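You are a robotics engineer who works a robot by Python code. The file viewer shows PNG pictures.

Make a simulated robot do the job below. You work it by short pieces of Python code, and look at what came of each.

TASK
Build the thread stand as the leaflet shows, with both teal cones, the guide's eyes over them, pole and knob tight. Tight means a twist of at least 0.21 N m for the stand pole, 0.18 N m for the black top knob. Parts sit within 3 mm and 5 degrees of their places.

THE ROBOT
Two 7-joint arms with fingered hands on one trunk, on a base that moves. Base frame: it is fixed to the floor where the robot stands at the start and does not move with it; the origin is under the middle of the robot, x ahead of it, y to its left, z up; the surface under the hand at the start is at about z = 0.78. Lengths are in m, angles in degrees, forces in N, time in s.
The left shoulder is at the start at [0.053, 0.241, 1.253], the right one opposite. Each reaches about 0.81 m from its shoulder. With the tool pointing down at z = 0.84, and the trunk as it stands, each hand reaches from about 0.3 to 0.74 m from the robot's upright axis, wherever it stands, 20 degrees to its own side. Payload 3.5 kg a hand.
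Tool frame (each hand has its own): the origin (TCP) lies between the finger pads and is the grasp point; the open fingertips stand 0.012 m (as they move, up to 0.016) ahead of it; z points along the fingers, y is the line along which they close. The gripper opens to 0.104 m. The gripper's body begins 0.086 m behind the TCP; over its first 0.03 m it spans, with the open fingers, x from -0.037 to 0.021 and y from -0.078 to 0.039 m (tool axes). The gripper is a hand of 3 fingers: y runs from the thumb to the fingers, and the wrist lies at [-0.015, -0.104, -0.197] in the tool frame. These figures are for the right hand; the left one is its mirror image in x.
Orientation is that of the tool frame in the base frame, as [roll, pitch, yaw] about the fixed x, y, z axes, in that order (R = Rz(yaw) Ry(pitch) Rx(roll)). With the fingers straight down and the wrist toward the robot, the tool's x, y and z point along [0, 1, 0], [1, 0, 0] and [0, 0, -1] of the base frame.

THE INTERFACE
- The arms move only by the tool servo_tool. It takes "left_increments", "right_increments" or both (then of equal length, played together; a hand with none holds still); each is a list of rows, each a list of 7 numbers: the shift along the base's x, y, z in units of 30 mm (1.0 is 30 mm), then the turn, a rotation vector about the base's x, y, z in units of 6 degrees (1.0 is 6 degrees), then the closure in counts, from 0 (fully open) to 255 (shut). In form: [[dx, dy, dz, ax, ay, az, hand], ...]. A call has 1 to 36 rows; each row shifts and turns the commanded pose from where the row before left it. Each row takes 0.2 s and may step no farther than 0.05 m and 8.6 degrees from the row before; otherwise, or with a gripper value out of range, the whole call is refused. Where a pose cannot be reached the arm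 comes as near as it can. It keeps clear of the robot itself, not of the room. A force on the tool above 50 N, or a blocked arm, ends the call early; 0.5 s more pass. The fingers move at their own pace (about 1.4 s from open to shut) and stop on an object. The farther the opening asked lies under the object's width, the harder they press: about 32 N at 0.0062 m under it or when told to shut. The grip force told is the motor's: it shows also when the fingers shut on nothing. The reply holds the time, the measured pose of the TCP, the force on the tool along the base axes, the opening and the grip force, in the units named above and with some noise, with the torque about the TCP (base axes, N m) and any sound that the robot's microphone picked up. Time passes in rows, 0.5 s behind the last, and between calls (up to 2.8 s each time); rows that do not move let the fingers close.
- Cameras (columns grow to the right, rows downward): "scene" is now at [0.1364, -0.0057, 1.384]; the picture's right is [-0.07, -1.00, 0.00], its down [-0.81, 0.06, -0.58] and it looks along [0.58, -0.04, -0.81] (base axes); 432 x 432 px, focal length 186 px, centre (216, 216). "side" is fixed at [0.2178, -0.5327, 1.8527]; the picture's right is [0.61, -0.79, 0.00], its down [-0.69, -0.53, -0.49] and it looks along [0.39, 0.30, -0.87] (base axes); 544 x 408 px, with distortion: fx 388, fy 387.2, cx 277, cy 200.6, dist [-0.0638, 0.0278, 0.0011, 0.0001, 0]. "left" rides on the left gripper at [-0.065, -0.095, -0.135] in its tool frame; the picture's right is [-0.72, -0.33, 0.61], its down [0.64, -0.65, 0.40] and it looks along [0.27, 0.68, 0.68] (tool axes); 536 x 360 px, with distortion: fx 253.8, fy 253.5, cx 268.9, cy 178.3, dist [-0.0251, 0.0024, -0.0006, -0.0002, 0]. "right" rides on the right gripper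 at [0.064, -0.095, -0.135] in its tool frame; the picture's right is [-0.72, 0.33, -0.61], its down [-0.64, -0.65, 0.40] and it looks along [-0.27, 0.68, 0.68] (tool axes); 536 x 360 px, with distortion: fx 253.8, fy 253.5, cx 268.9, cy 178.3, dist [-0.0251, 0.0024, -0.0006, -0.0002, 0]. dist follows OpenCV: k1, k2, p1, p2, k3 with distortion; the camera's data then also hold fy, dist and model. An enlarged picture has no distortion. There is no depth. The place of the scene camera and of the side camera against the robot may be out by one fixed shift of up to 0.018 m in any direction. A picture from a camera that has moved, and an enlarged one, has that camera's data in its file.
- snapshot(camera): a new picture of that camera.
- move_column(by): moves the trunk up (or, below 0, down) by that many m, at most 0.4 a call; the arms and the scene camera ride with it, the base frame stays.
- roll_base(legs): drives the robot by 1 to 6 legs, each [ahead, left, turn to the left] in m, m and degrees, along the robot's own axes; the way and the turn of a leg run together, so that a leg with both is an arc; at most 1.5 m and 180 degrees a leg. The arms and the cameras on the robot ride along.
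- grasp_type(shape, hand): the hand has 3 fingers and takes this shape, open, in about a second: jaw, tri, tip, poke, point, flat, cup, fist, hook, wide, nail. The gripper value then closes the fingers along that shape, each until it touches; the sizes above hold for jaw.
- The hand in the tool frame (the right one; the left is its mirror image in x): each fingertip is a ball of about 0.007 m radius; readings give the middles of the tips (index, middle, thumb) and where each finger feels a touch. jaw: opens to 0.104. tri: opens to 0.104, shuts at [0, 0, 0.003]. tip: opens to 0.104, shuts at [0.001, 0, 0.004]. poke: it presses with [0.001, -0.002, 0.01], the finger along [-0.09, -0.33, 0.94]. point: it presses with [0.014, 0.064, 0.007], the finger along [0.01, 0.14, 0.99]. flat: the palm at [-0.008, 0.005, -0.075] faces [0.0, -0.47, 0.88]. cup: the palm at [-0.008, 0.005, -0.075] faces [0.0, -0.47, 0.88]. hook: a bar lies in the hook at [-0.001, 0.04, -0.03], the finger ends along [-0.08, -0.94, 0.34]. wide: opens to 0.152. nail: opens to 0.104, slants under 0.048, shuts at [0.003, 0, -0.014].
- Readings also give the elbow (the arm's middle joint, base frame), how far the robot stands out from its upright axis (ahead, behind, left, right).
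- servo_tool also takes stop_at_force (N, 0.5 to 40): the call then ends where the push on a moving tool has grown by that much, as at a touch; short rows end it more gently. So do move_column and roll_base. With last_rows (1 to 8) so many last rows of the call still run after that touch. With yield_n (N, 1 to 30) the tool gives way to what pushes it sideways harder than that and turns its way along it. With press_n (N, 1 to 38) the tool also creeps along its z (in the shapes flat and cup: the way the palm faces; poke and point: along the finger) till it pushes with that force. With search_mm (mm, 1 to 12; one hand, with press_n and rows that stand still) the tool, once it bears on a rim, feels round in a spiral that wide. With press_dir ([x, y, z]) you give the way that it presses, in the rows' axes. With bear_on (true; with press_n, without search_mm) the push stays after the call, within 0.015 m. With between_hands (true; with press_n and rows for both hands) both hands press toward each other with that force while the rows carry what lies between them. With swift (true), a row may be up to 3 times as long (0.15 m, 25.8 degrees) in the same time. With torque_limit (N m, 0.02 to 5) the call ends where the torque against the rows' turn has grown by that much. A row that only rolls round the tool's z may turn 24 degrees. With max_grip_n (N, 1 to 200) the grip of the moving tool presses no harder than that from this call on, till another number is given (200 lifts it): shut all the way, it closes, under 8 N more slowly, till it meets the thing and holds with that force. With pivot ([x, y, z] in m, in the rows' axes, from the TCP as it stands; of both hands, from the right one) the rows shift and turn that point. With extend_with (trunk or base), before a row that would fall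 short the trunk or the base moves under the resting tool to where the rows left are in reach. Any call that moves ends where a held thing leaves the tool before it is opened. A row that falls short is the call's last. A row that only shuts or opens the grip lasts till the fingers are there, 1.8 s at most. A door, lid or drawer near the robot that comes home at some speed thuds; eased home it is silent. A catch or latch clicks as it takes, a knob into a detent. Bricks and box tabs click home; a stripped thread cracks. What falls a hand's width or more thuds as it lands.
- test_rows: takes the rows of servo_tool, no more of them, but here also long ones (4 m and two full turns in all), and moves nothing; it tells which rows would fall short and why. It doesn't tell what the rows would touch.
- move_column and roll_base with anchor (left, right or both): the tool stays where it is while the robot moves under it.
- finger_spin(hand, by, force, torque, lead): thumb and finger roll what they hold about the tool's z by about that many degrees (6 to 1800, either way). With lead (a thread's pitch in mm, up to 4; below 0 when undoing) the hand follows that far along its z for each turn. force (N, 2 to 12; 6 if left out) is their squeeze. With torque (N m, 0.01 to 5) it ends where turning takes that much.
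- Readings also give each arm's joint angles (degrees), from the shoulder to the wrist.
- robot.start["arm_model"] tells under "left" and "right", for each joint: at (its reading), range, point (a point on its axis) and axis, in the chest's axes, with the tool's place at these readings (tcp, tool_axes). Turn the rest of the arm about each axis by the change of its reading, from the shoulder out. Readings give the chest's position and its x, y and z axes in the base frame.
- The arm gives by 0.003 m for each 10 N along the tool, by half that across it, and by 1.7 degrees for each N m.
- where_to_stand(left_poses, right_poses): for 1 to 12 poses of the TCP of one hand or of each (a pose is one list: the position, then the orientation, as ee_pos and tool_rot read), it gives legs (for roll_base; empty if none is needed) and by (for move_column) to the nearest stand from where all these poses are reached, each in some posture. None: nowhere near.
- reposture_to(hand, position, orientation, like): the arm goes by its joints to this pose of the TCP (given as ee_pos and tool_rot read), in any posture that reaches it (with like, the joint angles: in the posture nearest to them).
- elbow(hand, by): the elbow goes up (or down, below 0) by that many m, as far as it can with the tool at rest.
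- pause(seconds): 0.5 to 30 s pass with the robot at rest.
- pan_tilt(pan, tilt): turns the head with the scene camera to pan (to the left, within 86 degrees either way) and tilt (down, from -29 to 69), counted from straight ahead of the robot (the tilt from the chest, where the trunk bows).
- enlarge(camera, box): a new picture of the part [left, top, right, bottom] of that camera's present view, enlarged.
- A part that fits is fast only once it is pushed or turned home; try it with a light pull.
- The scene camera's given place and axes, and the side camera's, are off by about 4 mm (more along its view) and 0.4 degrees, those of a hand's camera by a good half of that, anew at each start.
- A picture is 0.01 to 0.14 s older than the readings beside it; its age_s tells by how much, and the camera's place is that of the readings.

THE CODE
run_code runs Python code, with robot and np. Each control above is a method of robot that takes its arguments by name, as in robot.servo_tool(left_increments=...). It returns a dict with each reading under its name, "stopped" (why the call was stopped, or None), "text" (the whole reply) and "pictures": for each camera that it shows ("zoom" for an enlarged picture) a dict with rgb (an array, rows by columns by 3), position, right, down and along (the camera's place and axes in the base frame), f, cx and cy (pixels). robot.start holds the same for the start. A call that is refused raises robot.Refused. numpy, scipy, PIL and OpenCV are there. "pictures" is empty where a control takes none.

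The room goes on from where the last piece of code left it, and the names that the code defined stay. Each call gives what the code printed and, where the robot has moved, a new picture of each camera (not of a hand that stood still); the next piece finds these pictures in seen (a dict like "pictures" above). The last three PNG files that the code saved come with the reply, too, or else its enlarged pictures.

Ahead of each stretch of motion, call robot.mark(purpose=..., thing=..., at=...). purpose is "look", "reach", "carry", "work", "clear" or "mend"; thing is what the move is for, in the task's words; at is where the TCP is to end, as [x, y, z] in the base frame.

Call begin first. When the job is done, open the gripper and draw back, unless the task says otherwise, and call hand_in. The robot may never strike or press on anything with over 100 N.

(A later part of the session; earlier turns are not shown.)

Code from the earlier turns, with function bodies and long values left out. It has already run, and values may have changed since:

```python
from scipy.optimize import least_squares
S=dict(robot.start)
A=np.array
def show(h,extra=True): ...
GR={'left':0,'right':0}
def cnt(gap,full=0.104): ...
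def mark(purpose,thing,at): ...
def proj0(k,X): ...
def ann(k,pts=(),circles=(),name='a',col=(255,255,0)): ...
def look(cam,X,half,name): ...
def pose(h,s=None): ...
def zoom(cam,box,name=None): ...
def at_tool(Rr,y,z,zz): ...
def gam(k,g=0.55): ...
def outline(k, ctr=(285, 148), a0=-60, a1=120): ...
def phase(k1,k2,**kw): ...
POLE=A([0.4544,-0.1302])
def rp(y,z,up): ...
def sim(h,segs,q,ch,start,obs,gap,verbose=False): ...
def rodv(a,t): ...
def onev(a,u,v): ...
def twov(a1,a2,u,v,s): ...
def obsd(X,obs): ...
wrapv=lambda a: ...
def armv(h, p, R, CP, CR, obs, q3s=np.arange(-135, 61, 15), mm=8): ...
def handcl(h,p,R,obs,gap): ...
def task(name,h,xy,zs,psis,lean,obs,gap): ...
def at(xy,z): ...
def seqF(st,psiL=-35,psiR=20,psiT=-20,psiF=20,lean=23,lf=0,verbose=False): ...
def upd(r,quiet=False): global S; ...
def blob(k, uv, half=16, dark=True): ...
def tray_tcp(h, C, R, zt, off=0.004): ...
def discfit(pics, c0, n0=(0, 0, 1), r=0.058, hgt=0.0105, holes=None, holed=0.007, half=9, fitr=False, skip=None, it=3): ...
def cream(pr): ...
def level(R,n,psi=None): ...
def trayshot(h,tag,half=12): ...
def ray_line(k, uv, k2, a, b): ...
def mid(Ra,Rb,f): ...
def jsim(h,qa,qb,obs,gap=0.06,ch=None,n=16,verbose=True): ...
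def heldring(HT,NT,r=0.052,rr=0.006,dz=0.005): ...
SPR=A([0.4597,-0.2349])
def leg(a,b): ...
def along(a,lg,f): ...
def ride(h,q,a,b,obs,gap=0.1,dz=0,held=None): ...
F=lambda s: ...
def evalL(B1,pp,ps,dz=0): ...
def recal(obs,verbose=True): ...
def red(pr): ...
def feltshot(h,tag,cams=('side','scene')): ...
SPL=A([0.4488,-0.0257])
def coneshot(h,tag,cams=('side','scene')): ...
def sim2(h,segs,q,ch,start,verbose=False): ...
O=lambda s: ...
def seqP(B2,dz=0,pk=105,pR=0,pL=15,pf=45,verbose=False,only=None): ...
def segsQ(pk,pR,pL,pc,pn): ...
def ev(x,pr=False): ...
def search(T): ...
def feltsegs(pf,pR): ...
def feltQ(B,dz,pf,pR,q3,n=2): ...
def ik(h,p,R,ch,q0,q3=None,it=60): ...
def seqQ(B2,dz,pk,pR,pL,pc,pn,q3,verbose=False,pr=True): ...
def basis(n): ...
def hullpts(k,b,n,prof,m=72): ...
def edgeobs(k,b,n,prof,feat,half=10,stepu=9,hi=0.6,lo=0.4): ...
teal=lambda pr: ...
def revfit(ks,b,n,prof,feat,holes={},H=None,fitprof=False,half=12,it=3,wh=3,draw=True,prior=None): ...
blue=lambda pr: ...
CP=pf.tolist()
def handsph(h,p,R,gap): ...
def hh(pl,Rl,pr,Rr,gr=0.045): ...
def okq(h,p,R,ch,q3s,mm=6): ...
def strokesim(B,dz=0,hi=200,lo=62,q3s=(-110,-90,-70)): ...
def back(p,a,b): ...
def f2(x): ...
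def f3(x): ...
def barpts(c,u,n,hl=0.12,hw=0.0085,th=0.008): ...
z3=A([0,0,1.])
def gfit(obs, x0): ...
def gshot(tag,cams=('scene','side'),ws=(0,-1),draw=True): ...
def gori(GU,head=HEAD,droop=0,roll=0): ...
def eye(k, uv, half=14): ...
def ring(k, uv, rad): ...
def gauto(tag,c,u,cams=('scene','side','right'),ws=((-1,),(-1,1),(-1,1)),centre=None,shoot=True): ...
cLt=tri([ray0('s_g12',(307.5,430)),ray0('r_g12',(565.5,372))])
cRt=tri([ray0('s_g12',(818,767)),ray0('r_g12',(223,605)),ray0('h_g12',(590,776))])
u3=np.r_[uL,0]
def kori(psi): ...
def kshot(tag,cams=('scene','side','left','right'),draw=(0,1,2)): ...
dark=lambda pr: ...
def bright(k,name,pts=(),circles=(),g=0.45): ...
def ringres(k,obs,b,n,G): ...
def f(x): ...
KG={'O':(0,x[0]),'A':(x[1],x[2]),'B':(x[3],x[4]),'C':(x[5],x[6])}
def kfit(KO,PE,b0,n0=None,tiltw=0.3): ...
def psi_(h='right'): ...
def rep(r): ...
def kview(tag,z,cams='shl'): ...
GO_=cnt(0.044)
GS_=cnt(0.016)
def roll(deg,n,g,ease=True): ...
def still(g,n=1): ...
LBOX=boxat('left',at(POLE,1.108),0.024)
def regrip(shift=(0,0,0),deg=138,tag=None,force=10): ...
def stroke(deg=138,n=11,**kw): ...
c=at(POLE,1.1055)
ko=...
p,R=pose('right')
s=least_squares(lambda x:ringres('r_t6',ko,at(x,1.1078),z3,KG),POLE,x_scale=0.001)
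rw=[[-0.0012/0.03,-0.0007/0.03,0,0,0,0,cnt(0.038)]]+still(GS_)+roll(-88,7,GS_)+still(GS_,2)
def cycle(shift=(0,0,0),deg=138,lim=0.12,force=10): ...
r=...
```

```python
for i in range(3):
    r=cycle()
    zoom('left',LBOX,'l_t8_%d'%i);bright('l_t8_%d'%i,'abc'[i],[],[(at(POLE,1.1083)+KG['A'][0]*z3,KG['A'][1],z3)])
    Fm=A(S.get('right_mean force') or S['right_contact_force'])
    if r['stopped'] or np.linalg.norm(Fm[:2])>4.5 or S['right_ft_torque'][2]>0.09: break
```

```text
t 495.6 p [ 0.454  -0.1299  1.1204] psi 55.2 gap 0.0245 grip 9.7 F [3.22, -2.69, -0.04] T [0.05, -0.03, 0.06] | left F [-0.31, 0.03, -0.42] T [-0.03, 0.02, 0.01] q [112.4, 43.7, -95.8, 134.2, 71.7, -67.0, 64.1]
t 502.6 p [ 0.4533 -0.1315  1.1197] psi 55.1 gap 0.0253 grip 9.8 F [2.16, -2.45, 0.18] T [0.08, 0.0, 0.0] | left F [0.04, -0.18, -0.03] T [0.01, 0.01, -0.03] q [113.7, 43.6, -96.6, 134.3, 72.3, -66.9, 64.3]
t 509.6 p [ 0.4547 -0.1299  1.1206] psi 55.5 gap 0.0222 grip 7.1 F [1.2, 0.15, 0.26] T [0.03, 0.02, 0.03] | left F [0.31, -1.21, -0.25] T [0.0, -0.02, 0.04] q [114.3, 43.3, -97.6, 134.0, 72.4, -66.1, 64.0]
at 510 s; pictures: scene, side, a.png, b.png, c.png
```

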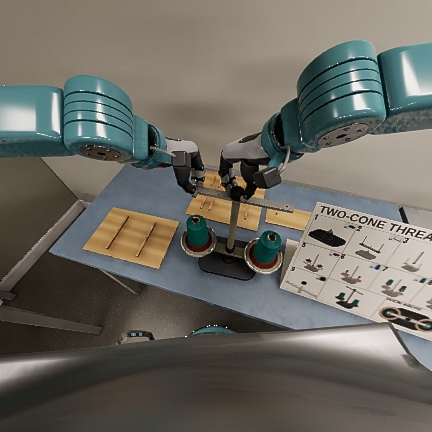

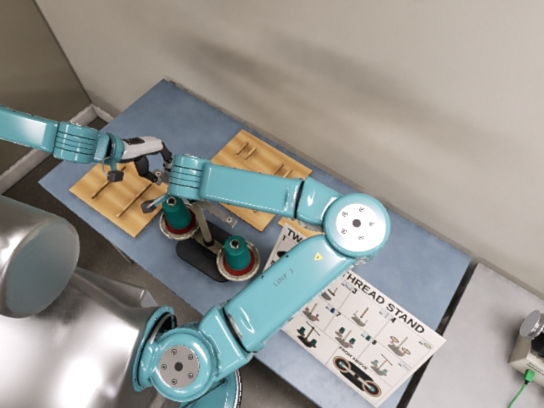

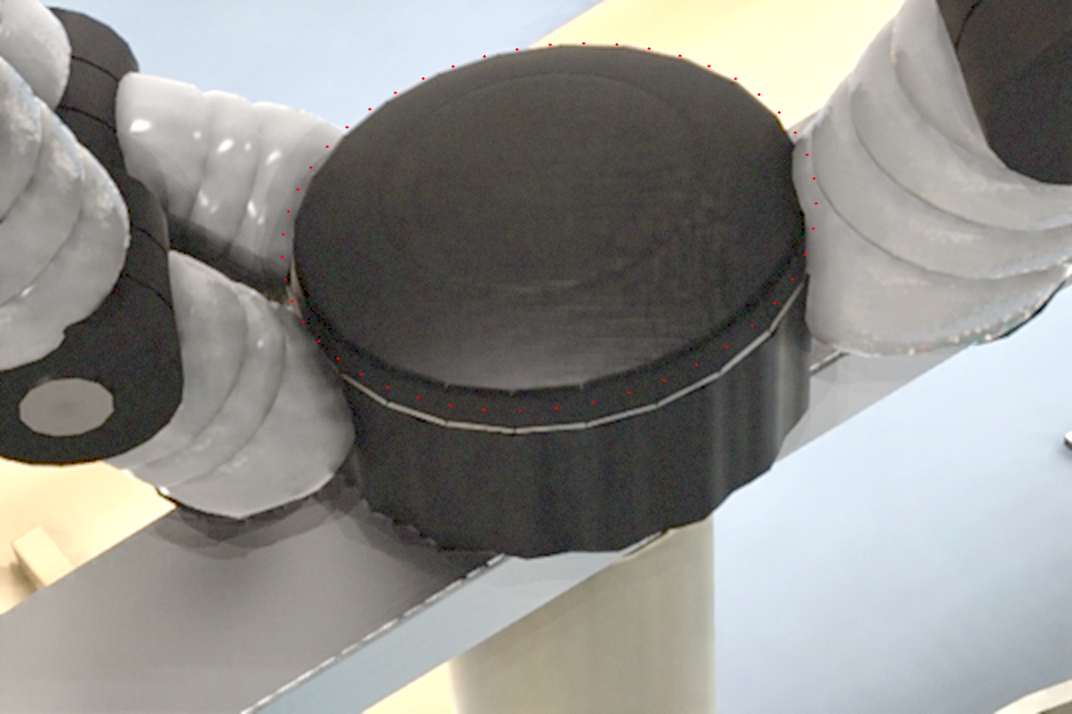

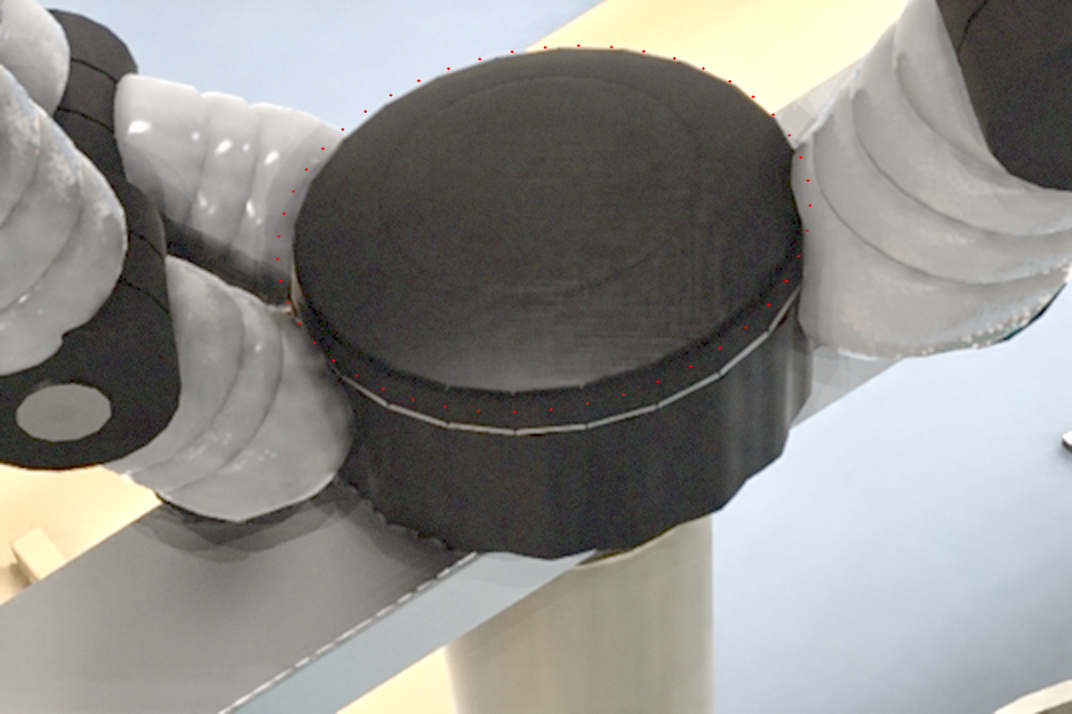

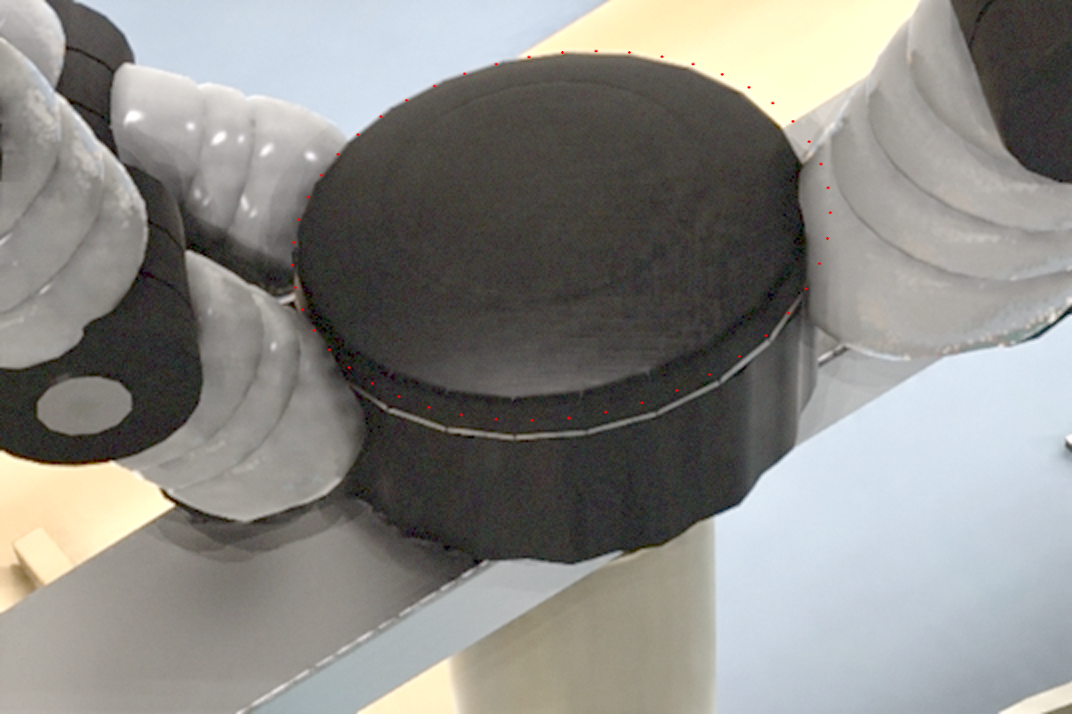

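```python
def gcheck(tag):
    c=at(POLE,1.1055)
    look('side',c-0.1047*u3,0.025,'s_'+tag+'R');look('side',c+0.1047*u3,0.025,'s_'+tag+'L');look('scene',c-0.1047*u3,0.025,'h_'+tag+'R')
    look('side',c-0.01*u3,0.125,'s_'+tag);look('scene',c-0.01*u3,0.125,'h_'+tag)
    for k,nm in(('s_'+tag,'a'),('h_'+tag,'b')): ann(k,[c-0.1047*u3,c+0.1047*u3,at(SPR,0.978),at(SPL,0.978),at(SPR,0.966),at(SPL,0.966)],name=nm);print(k,[proj0(k,X).round(1).tolist() for X in(c-0.1047*u3,c+0.1047*u3)])
gcheck('g16');show('left')
look('right',at(POLE,1.1055)+0.1*u3,0.04,'r_g16');ann('r_g16',[at(POLE,1.1055)+0.1047*u3],name='c')
```

```text
s_g16 [[795.8, 566.4], [279.3, 234.5]]
h_g16 [[769.1, 499.2], [62.4, 361.6]]
left p [0.4504, -0.0378, 1.105] rot [-180.0, 13.2, 92.1] F [-0.2, -0.9, -0.1] T [0.0, -0.02, 0.04] gap 0.0095 grip 29.2
   q [101.0, 32.0, -90.2, 124.0, 62.3, -68.5, 83.2] elbow [0.2199, 0.2696, 1.2947] tips [[-0.0046, 0.0108, 0.0035], [0.0093, 0.0112, 0.0037], [-0.0002, -0.0161, 0.0018]] chest [0.0961, -0.1871, 1.265] t 509.6
at 510 s; pictures: a.png, b.png, c.png
```

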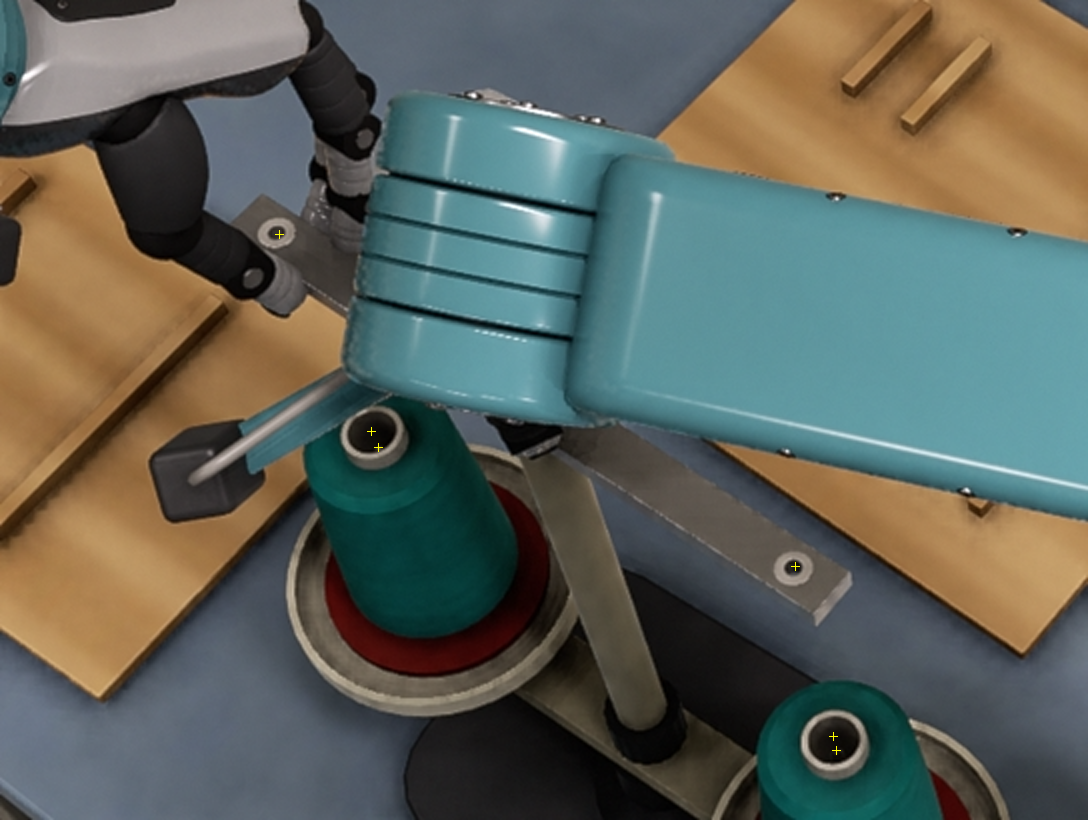

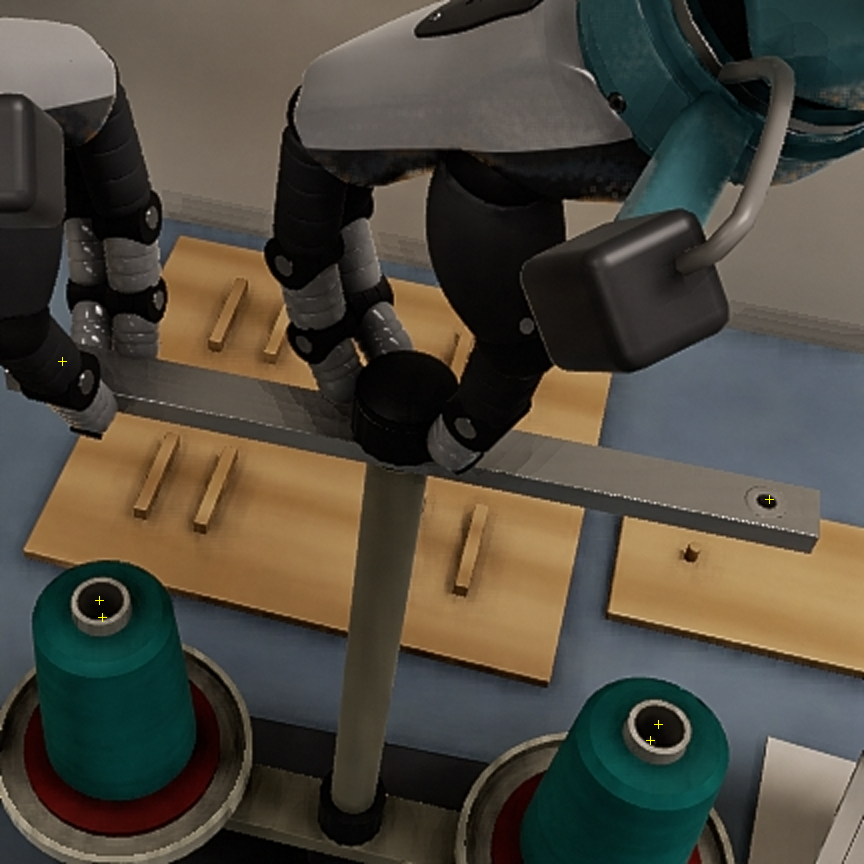

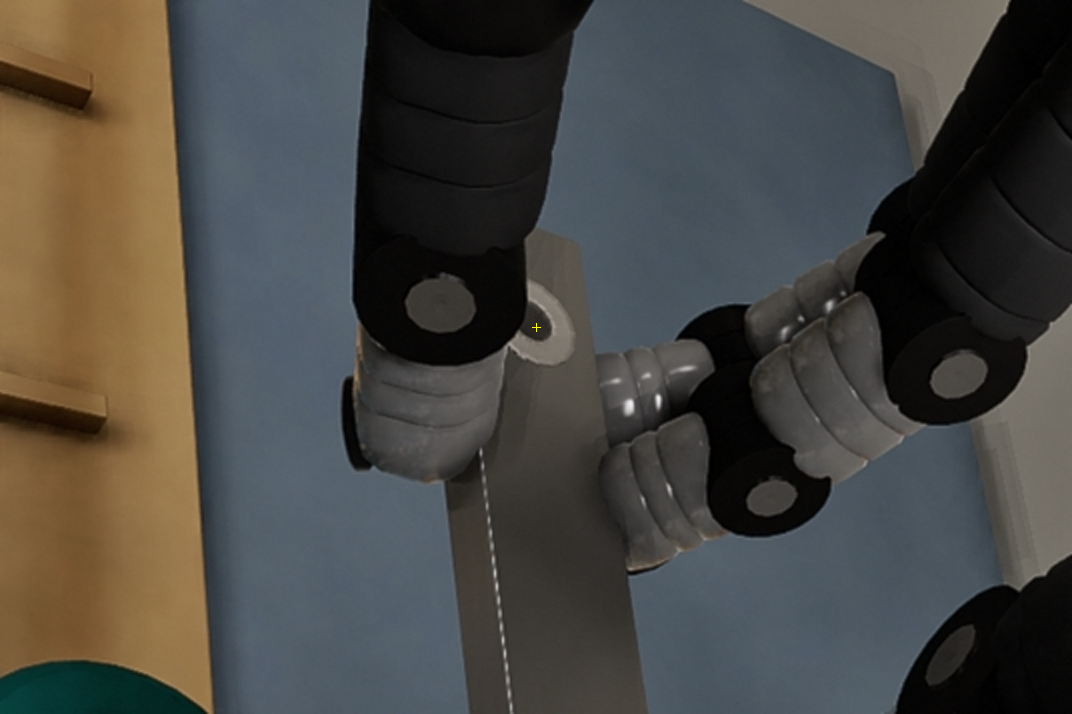

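```python
GS_=cnt(0.012)
def cycle(shift=(0,0,0),deg=138,lim=0.12,force=10,n=11):
    rw=still(GO_);d=deg
    if np.linalg.norm(shift)>0: rw+=[[shift[0]/0.03,shift[1]/0.03,shift[2]/0.03,0,0,1.0,GO_]];d-=6
    rw+=roll(d,7,GO_)+still(GS_)+roll(-deg,n,GS_)+still(GS_,2)
    r=upd(robot.servo_tool(right_increments=rw,torque_limit=lim,max_grip_n=force));GR['right']=GS_;rep(r);return r
r=cycle((0,0,-0.001),lim=0.12,force=16,n=13);print(S['right_fingertips'],S['right_touch'])
zoom('left',LBOX,'l_t9');bright('l_t9','a',[],[(at(POLE,1.1055)+KG['A'][0]*z3,KG['A'][1],z3)])
```

```text
t 516.8 p [ 0.4537 -0.1303  1.12  ] psi 55.3 gap 0.0196 grip 16.2 F [-0.25, 0.55, 0.41] T [0.07, -0.04, -0.01] | left F [0.13, -1.41, -0.02] T [0.02, 0.0, 0.02] q [116.1, 43.3, -98.7, 134.4, 72.6, -65.3, 64.8]
[[0.0089, 0.0161, 0.004], [-0.0097, 0.0167, 0.0044], [0.0003, -0.0189, 0.0022]] [[0.0074, 0.0119, 0.0033], [-0.007, 0.0121, 0.0035], [-0.0015, -0.015, 0.0016]]
at 517 s; pictures: scene, side, a.png
```

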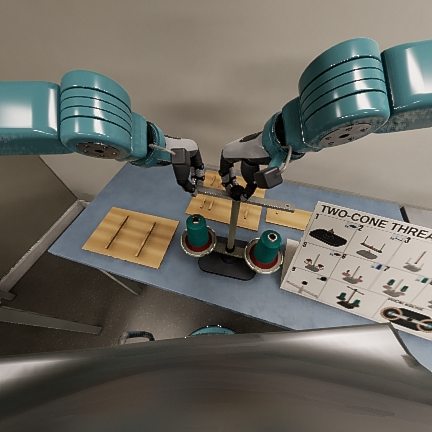

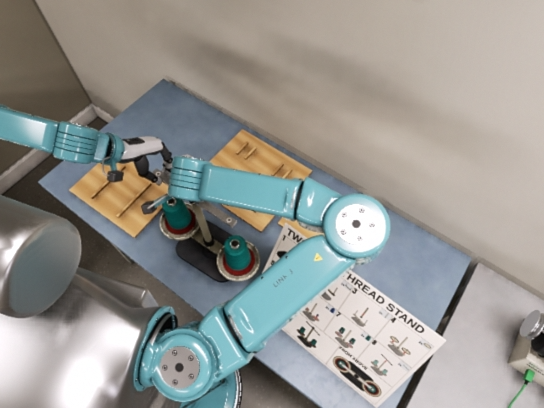

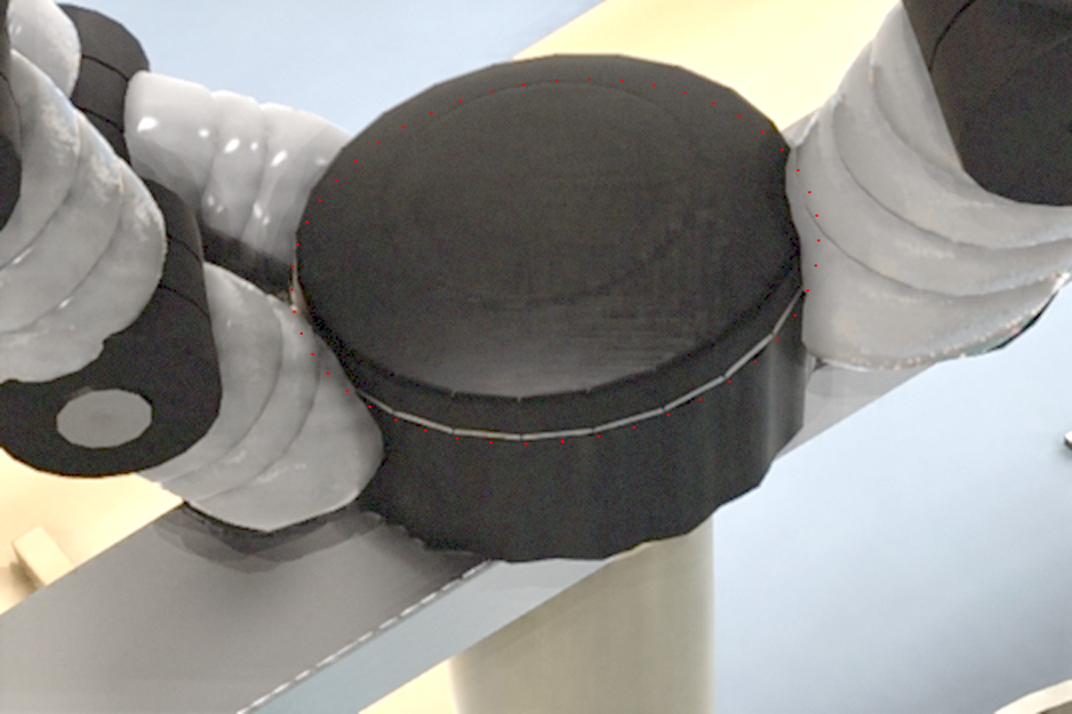

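```python
r=cycle(lim=0.12,force=16,n=13);print(S['right_fingertips'],S['right_touch'])
zoom('left',LBOX,'l_t10');bright('l_t10','a',[],[(at(POLE,1.1055)+KG['A'][0]*z3,KG['A'][1],z3)])
```

```text
t 524.0 p [ 0.4537 -0.1314  1.1188] psi 55.4 gap 0.0224 grip 16.1 F [1.14, 0.0, -0.07] T [0.15, -0.08, 0.03] | left F [0.09, -0.82, -0.52] T [-0.03, -0.05, -0.02] q [117.6, 43.2, -100.8, 134.5, 72.7, -64.0, 65.2]
[[0.0094, 0.0179, 0.002], [-0.0095, 0.0184, 0.003], [0.0013, -0.0183, 0.0025]] [[0.0066, 0.0136, 0.003], [-0.0061, 0.0143, 0.0044], [0.0002, -0.0144, 0.0015]]
at 524 s; pictures: scene, right, side, a.png
```

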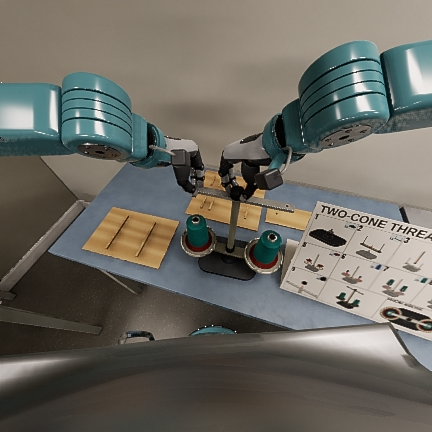

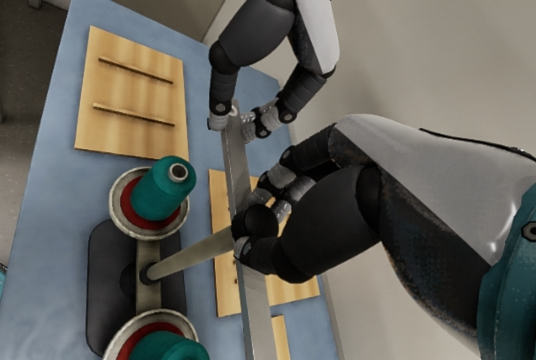

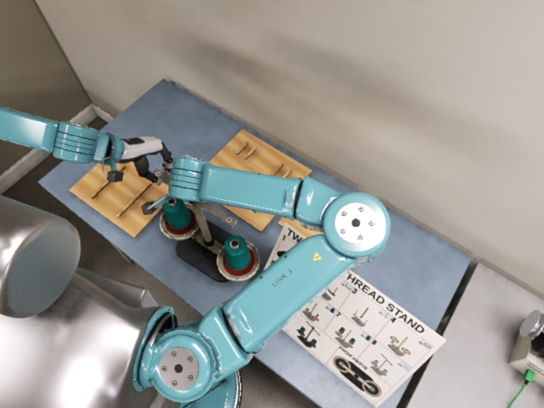

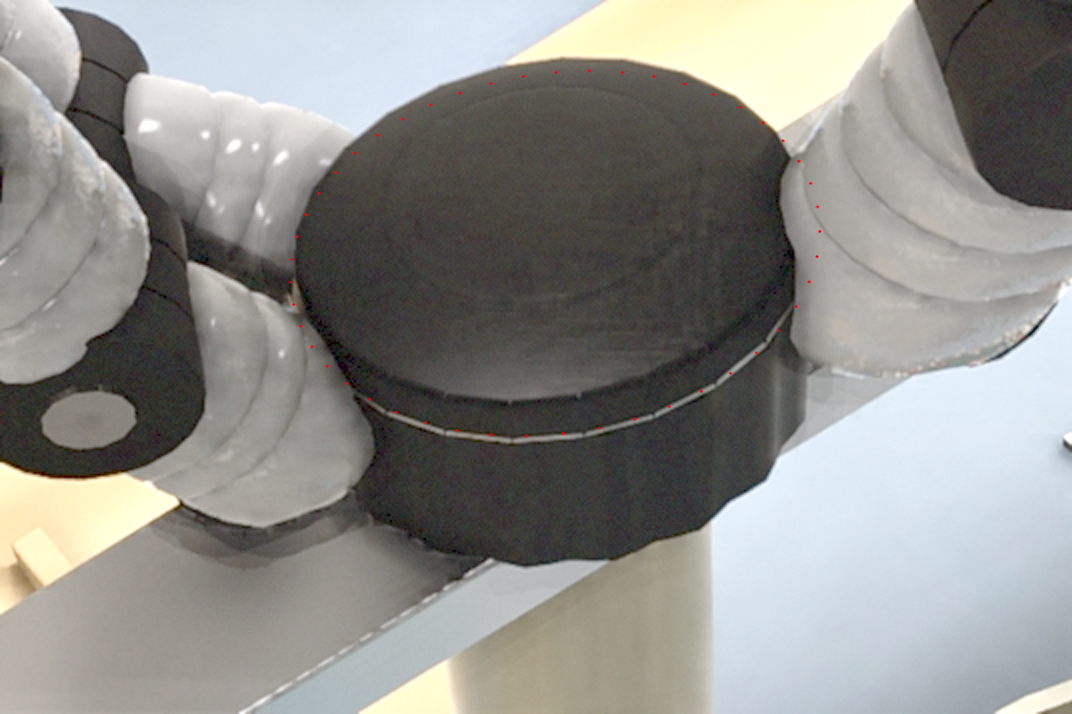

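```python
r=cycle(lim=0.12,force=16,n=13);print(S['right_fingertips'],S['right_touch'])
zoom('left',LBOX,'l_t11');bright('l_t11','a',[],[(at(POLE,1.1055)+KG['A'][0]*z3,KG['A'][1],z3)])
look('scene',at(POLE,1.108),0.02,'h_t11');bright('h_t11','b')
```

```text
t 531.1 p [ 0.454  -0.1317  1.1188] psi 55.3 gap 0.0243 grip 15.6 F [4.52, -3.32, -0.91] T [0.07, -0.03, 0.02] | left F [0.34, -0.96, -1.5] T [0.0, -0.07, 0.0] q [118.8, 43.0, -102.5, 134.4, 72.5, -62.6, 65.8]
[[0.0094, 0.0179, 0.002], [-0.0088, 0.0162, 0.0031], [0.0, -0.0187, 0.0018]] [[0.0088, 0.0142, 0.0035], [-0.0072, 0.0133, 0.0022], [-0.0002, -0.0142, 0.0012]]
at 531 s; pictures: scene, side, a.png, b.png
```

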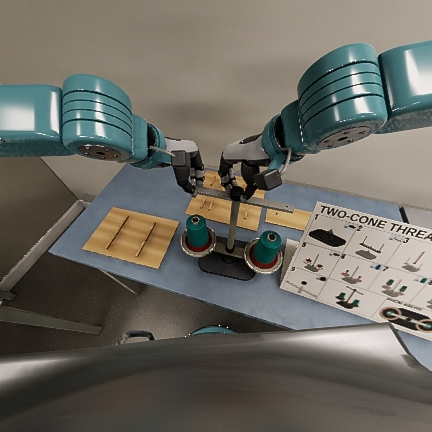

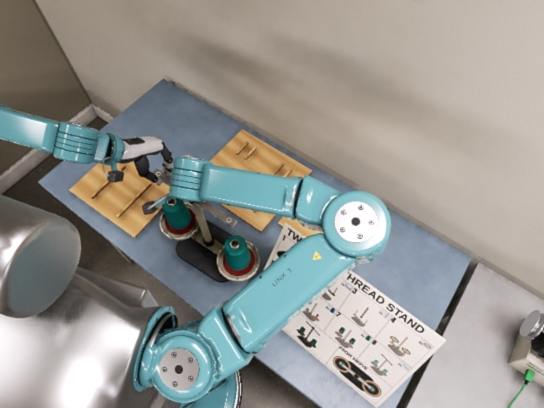

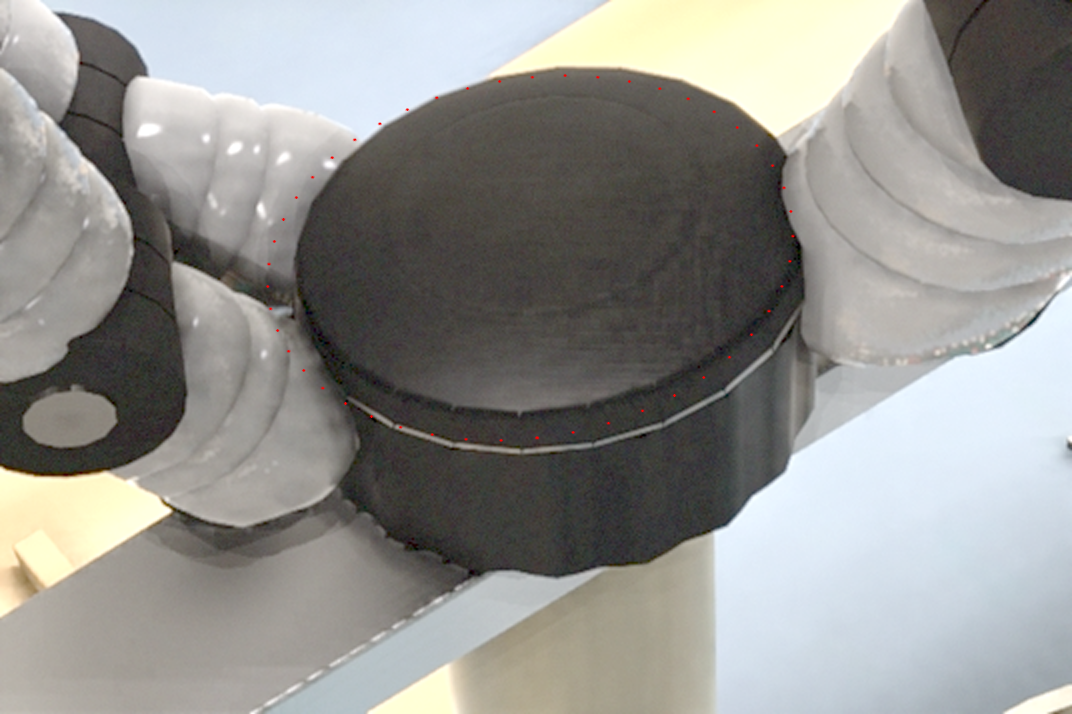

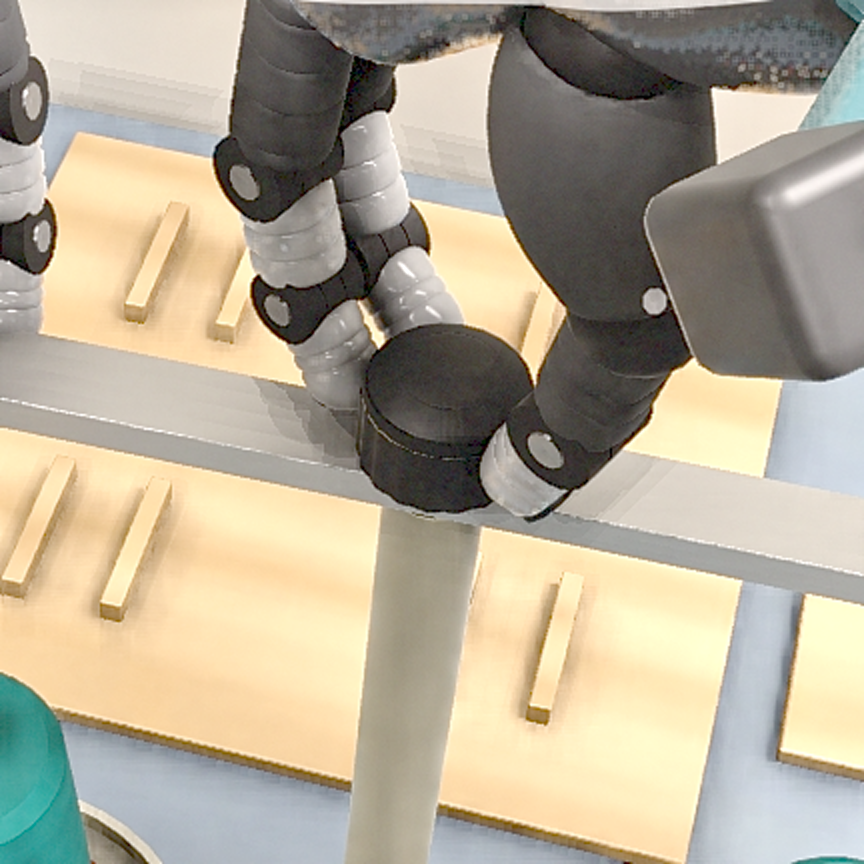

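```python
r=upd(robot.servo_tool(right_increments=still(GO_)));GR['right']=GO_;rep(r)
zoom('left',LBOX,'l_t12');gcheck('g17');bright('l_t12','c',[],[(at(POLE,1.1055)+KG['A'][0]*z3,KG['A'][1],z3)])
```

```text
t 532.9 p [ 0.453  -0.1304  1.118 ] psi 55.3 gap 0.0434 grip 0.1 F [1.62, -0.78, 0.02] T [-0.02, 0.0, -0.01] | left F [0.34, -1.15, -1.3] T [0.01, -0.05, 0.0] q [118.6, 43.0, -102.4, 134.4, 72.5, -62.6, 65.7]
s_g17 [[795.8, 566.4], [279.3, 234.5]]
h_g17 [[770.5, 500.6], [61.7, 362.9]]
at 533 s; pictures: scene, right, side, a.png, b.png, c.png
```

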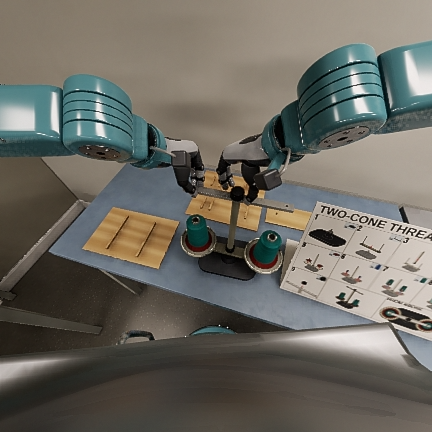

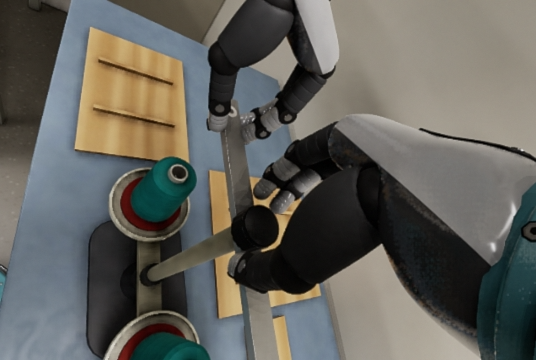

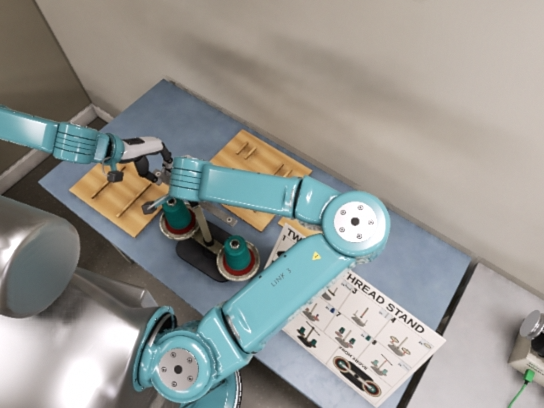

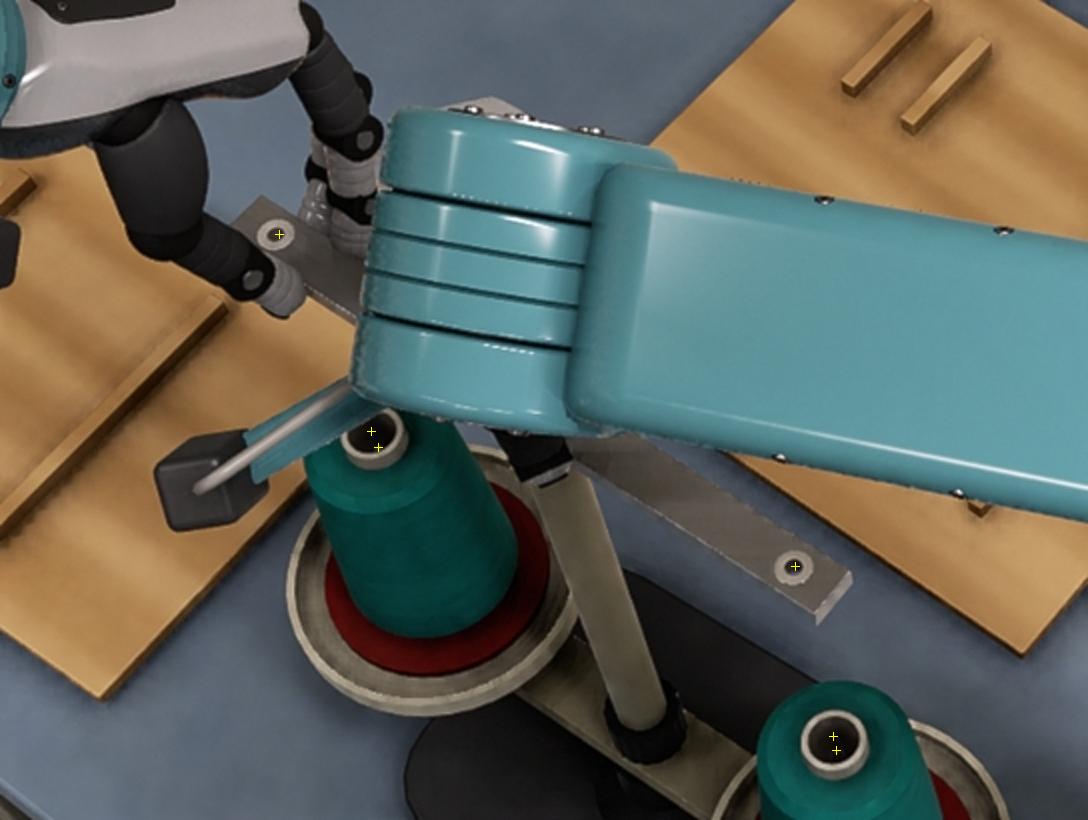

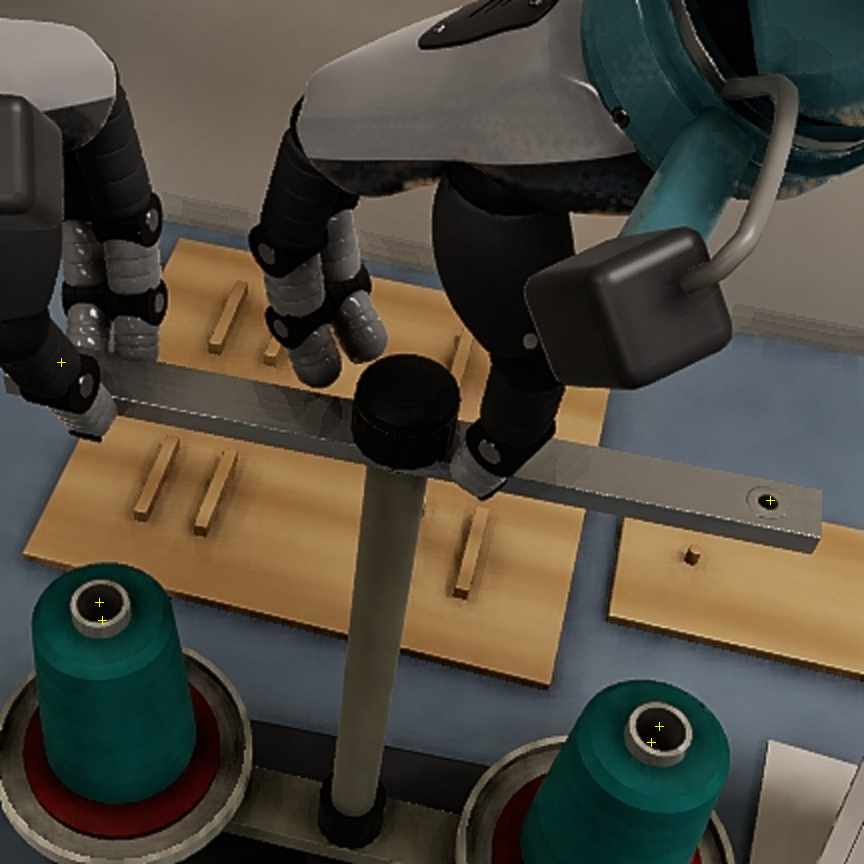

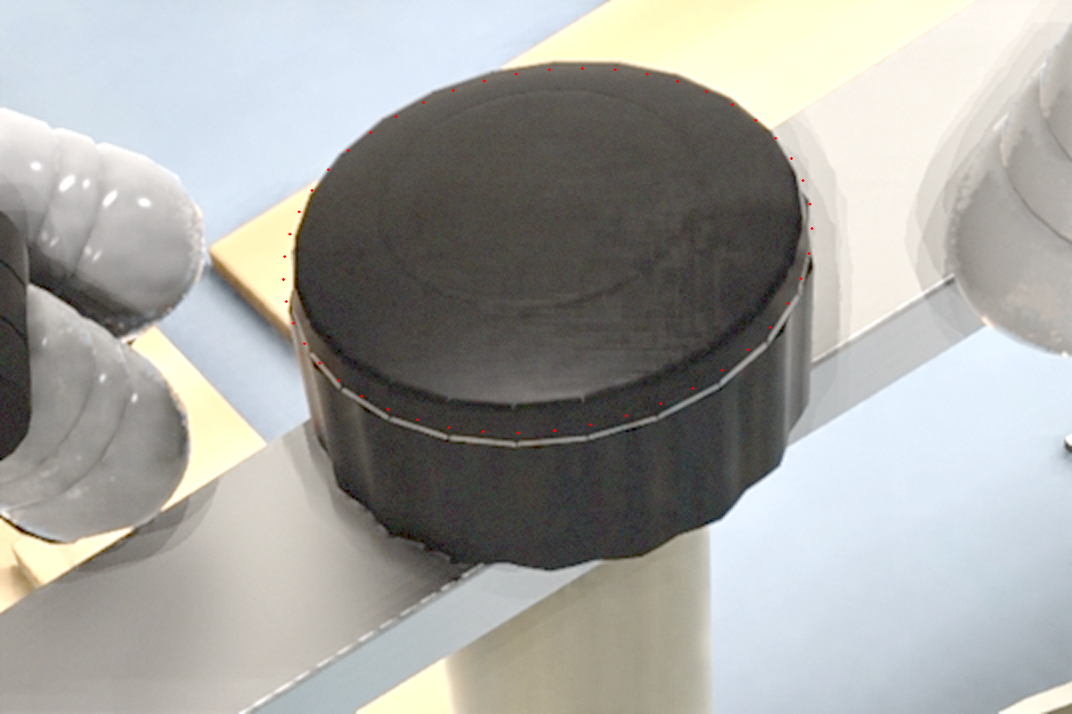

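```python
import inspect
show('right'); show('left'); print(GR, GO_, GS_, LBOX)
```

```text
right p [0.4527, -0.1305, 1.1191] rot [-179.0, -0.2, 145.3] F [0.5, -0.1, -1.3] T [-0.02, 0.0, -0.01] gap 0.0434 grip 0.1
   q [118.6, 43.0, -102.4, 134.4, 72.5, -62.6, 65.7] elbow [0.4782, -0.493, 1.3524] tips [[0.0091, 0.0293, 0.0035], [-0.0092, 0.0282, 0.0042], [-0.0013, -0.0299, 0.0031]] chest [0.0948, -0.1872, 1.2632] t 532.9
left p [0.4503, -0.038, 1.1047] rot [179.9, 13.3, 92.1] F [0.5, -1.1, -0.5] T [0.01, -0.05, 0.0] gap 0.0095 grip 29.8
   q [101.1, 32.1, -90.1, 124.1, 62.3, -68.5, 83.2] elbow [0.2209, 0.27, 1.2918] tips [[-0.007, 0.0114, 0.0038], [0.0131, 0.011, 0.0044], [-0.0001, -0.0157, 0.0028]] chest [0.0948, -0.1872, 1.2632] t 532.9
{'left': 250.0, 'right': 147.1153846153846} 147.1153846153846 225.57692307692307 [np.float64(344.6287746935523), np.float64(115.50489248941079), np.float64(455.6988007101044), np.float64(190.1041636945577)]
at 533 s; pictures: none, as the robot has not moved
```

```python
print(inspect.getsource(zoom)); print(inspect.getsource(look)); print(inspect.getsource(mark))
zoom('left',LBOX,'k_a')
gcheck('g_a')
```

```text
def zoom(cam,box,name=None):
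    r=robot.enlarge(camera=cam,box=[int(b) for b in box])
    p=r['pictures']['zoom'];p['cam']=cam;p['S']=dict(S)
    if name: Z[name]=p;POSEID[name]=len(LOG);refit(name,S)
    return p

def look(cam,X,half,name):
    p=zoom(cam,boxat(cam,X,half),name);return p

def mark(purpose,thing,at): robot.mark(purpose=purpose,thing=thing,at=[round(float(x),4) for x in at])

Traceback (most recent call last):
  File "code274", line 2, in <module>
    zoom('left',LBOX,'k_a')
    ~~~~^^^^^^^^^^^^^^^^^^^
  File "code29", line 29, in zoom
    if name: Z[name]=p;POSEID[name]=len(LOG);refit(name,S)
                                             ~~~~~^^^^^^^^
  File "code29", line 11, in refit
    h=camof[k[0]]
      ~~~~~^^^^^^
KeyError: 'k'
at 533 s; pictures: 1128_zoom.png
```

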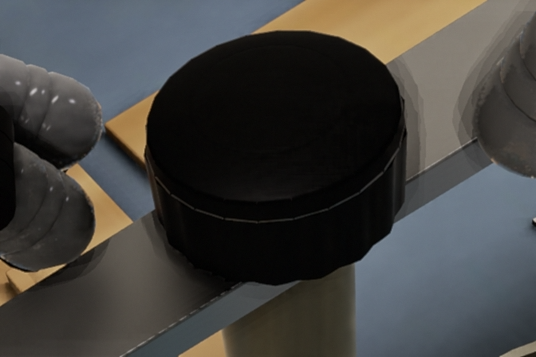

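```python
zoom('left',LBOX,'l_ka')
gcheck('ga')
```

```text
s_ga [[795.8, 566.4], [279.3, 234.5]]
h_ga [[770.5, 500.6], [61.7, 362.9]]
at 533 s; pictures: a.png, b.png
```

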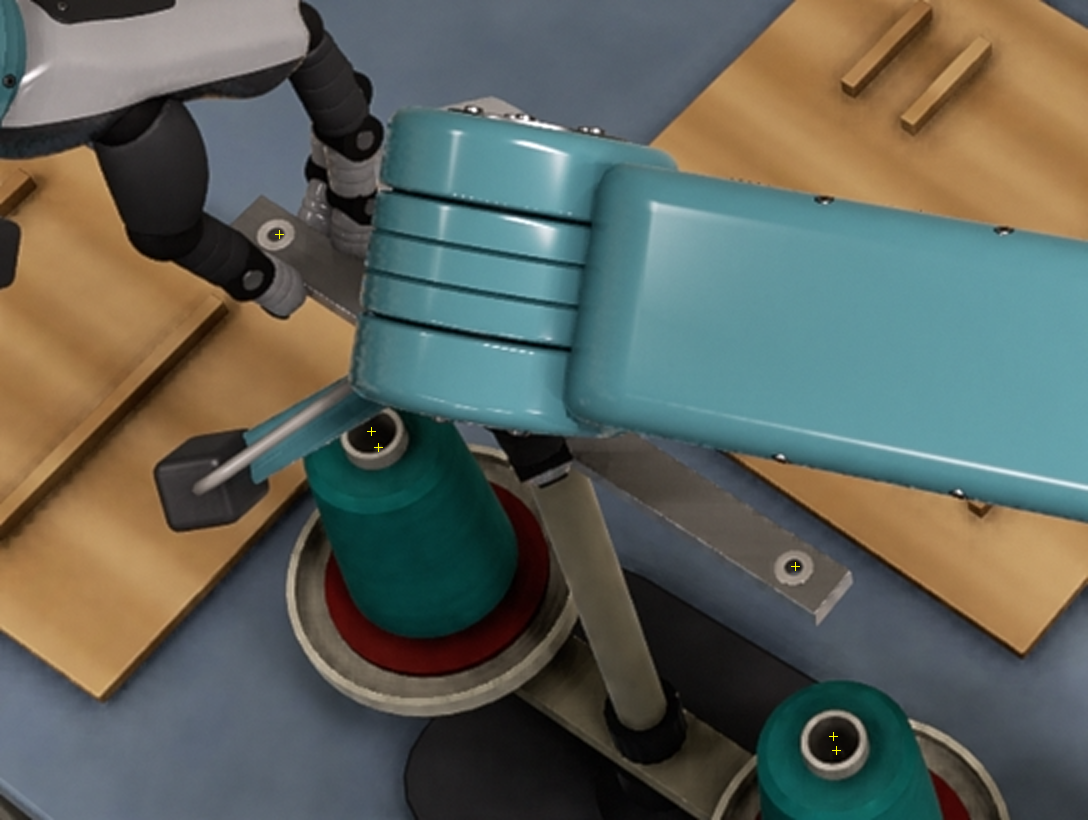

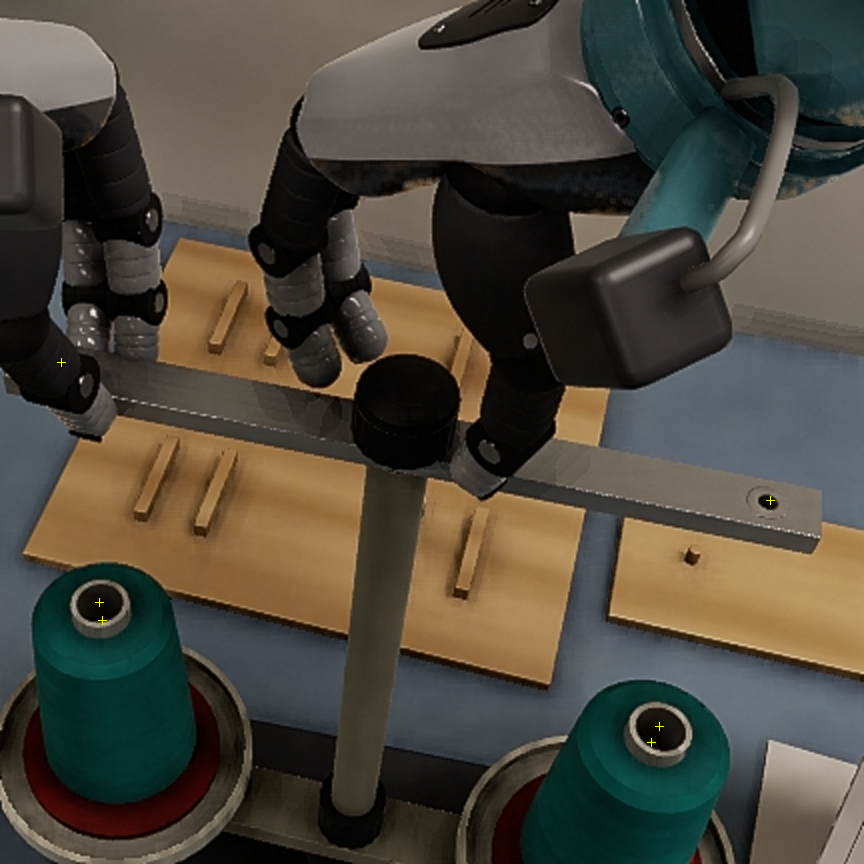

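```python
mark('work','black top knob',[0.4531,-0.1309,1.1187])
shift=(0.0004,-0.0005,0.0)
rw=[[shift[0]/0.03,shift[1]/0.03,shift[2]/0.03,0,0,1.0,GO_]]+roll(104,6,GO_)+still(GS_)+still(GS_,2)
r=upd(robot.servo_tool(right_increments=rw,max_grip_n=16));GR['right']=GS_;rep(r)
zoom('left',LBOX,'l_kb')
```

```text
t 536.0 p [ 0.453  -0.1303  1.1188] psi 165.3 gap 0.0227 grip 11.6 F [0.16, 0.43, -0.35] T [-0.03, -0.03, 0.06] | left F [0.32, -1.6, -1.55] T [0.0, -0.04, 0.02] q [99.5, 29.7, -86.6, 91.9, 131.3, -89.0, -79.1]
at 536 s; pictures: scene, right, side, 1141_zoom.png
```

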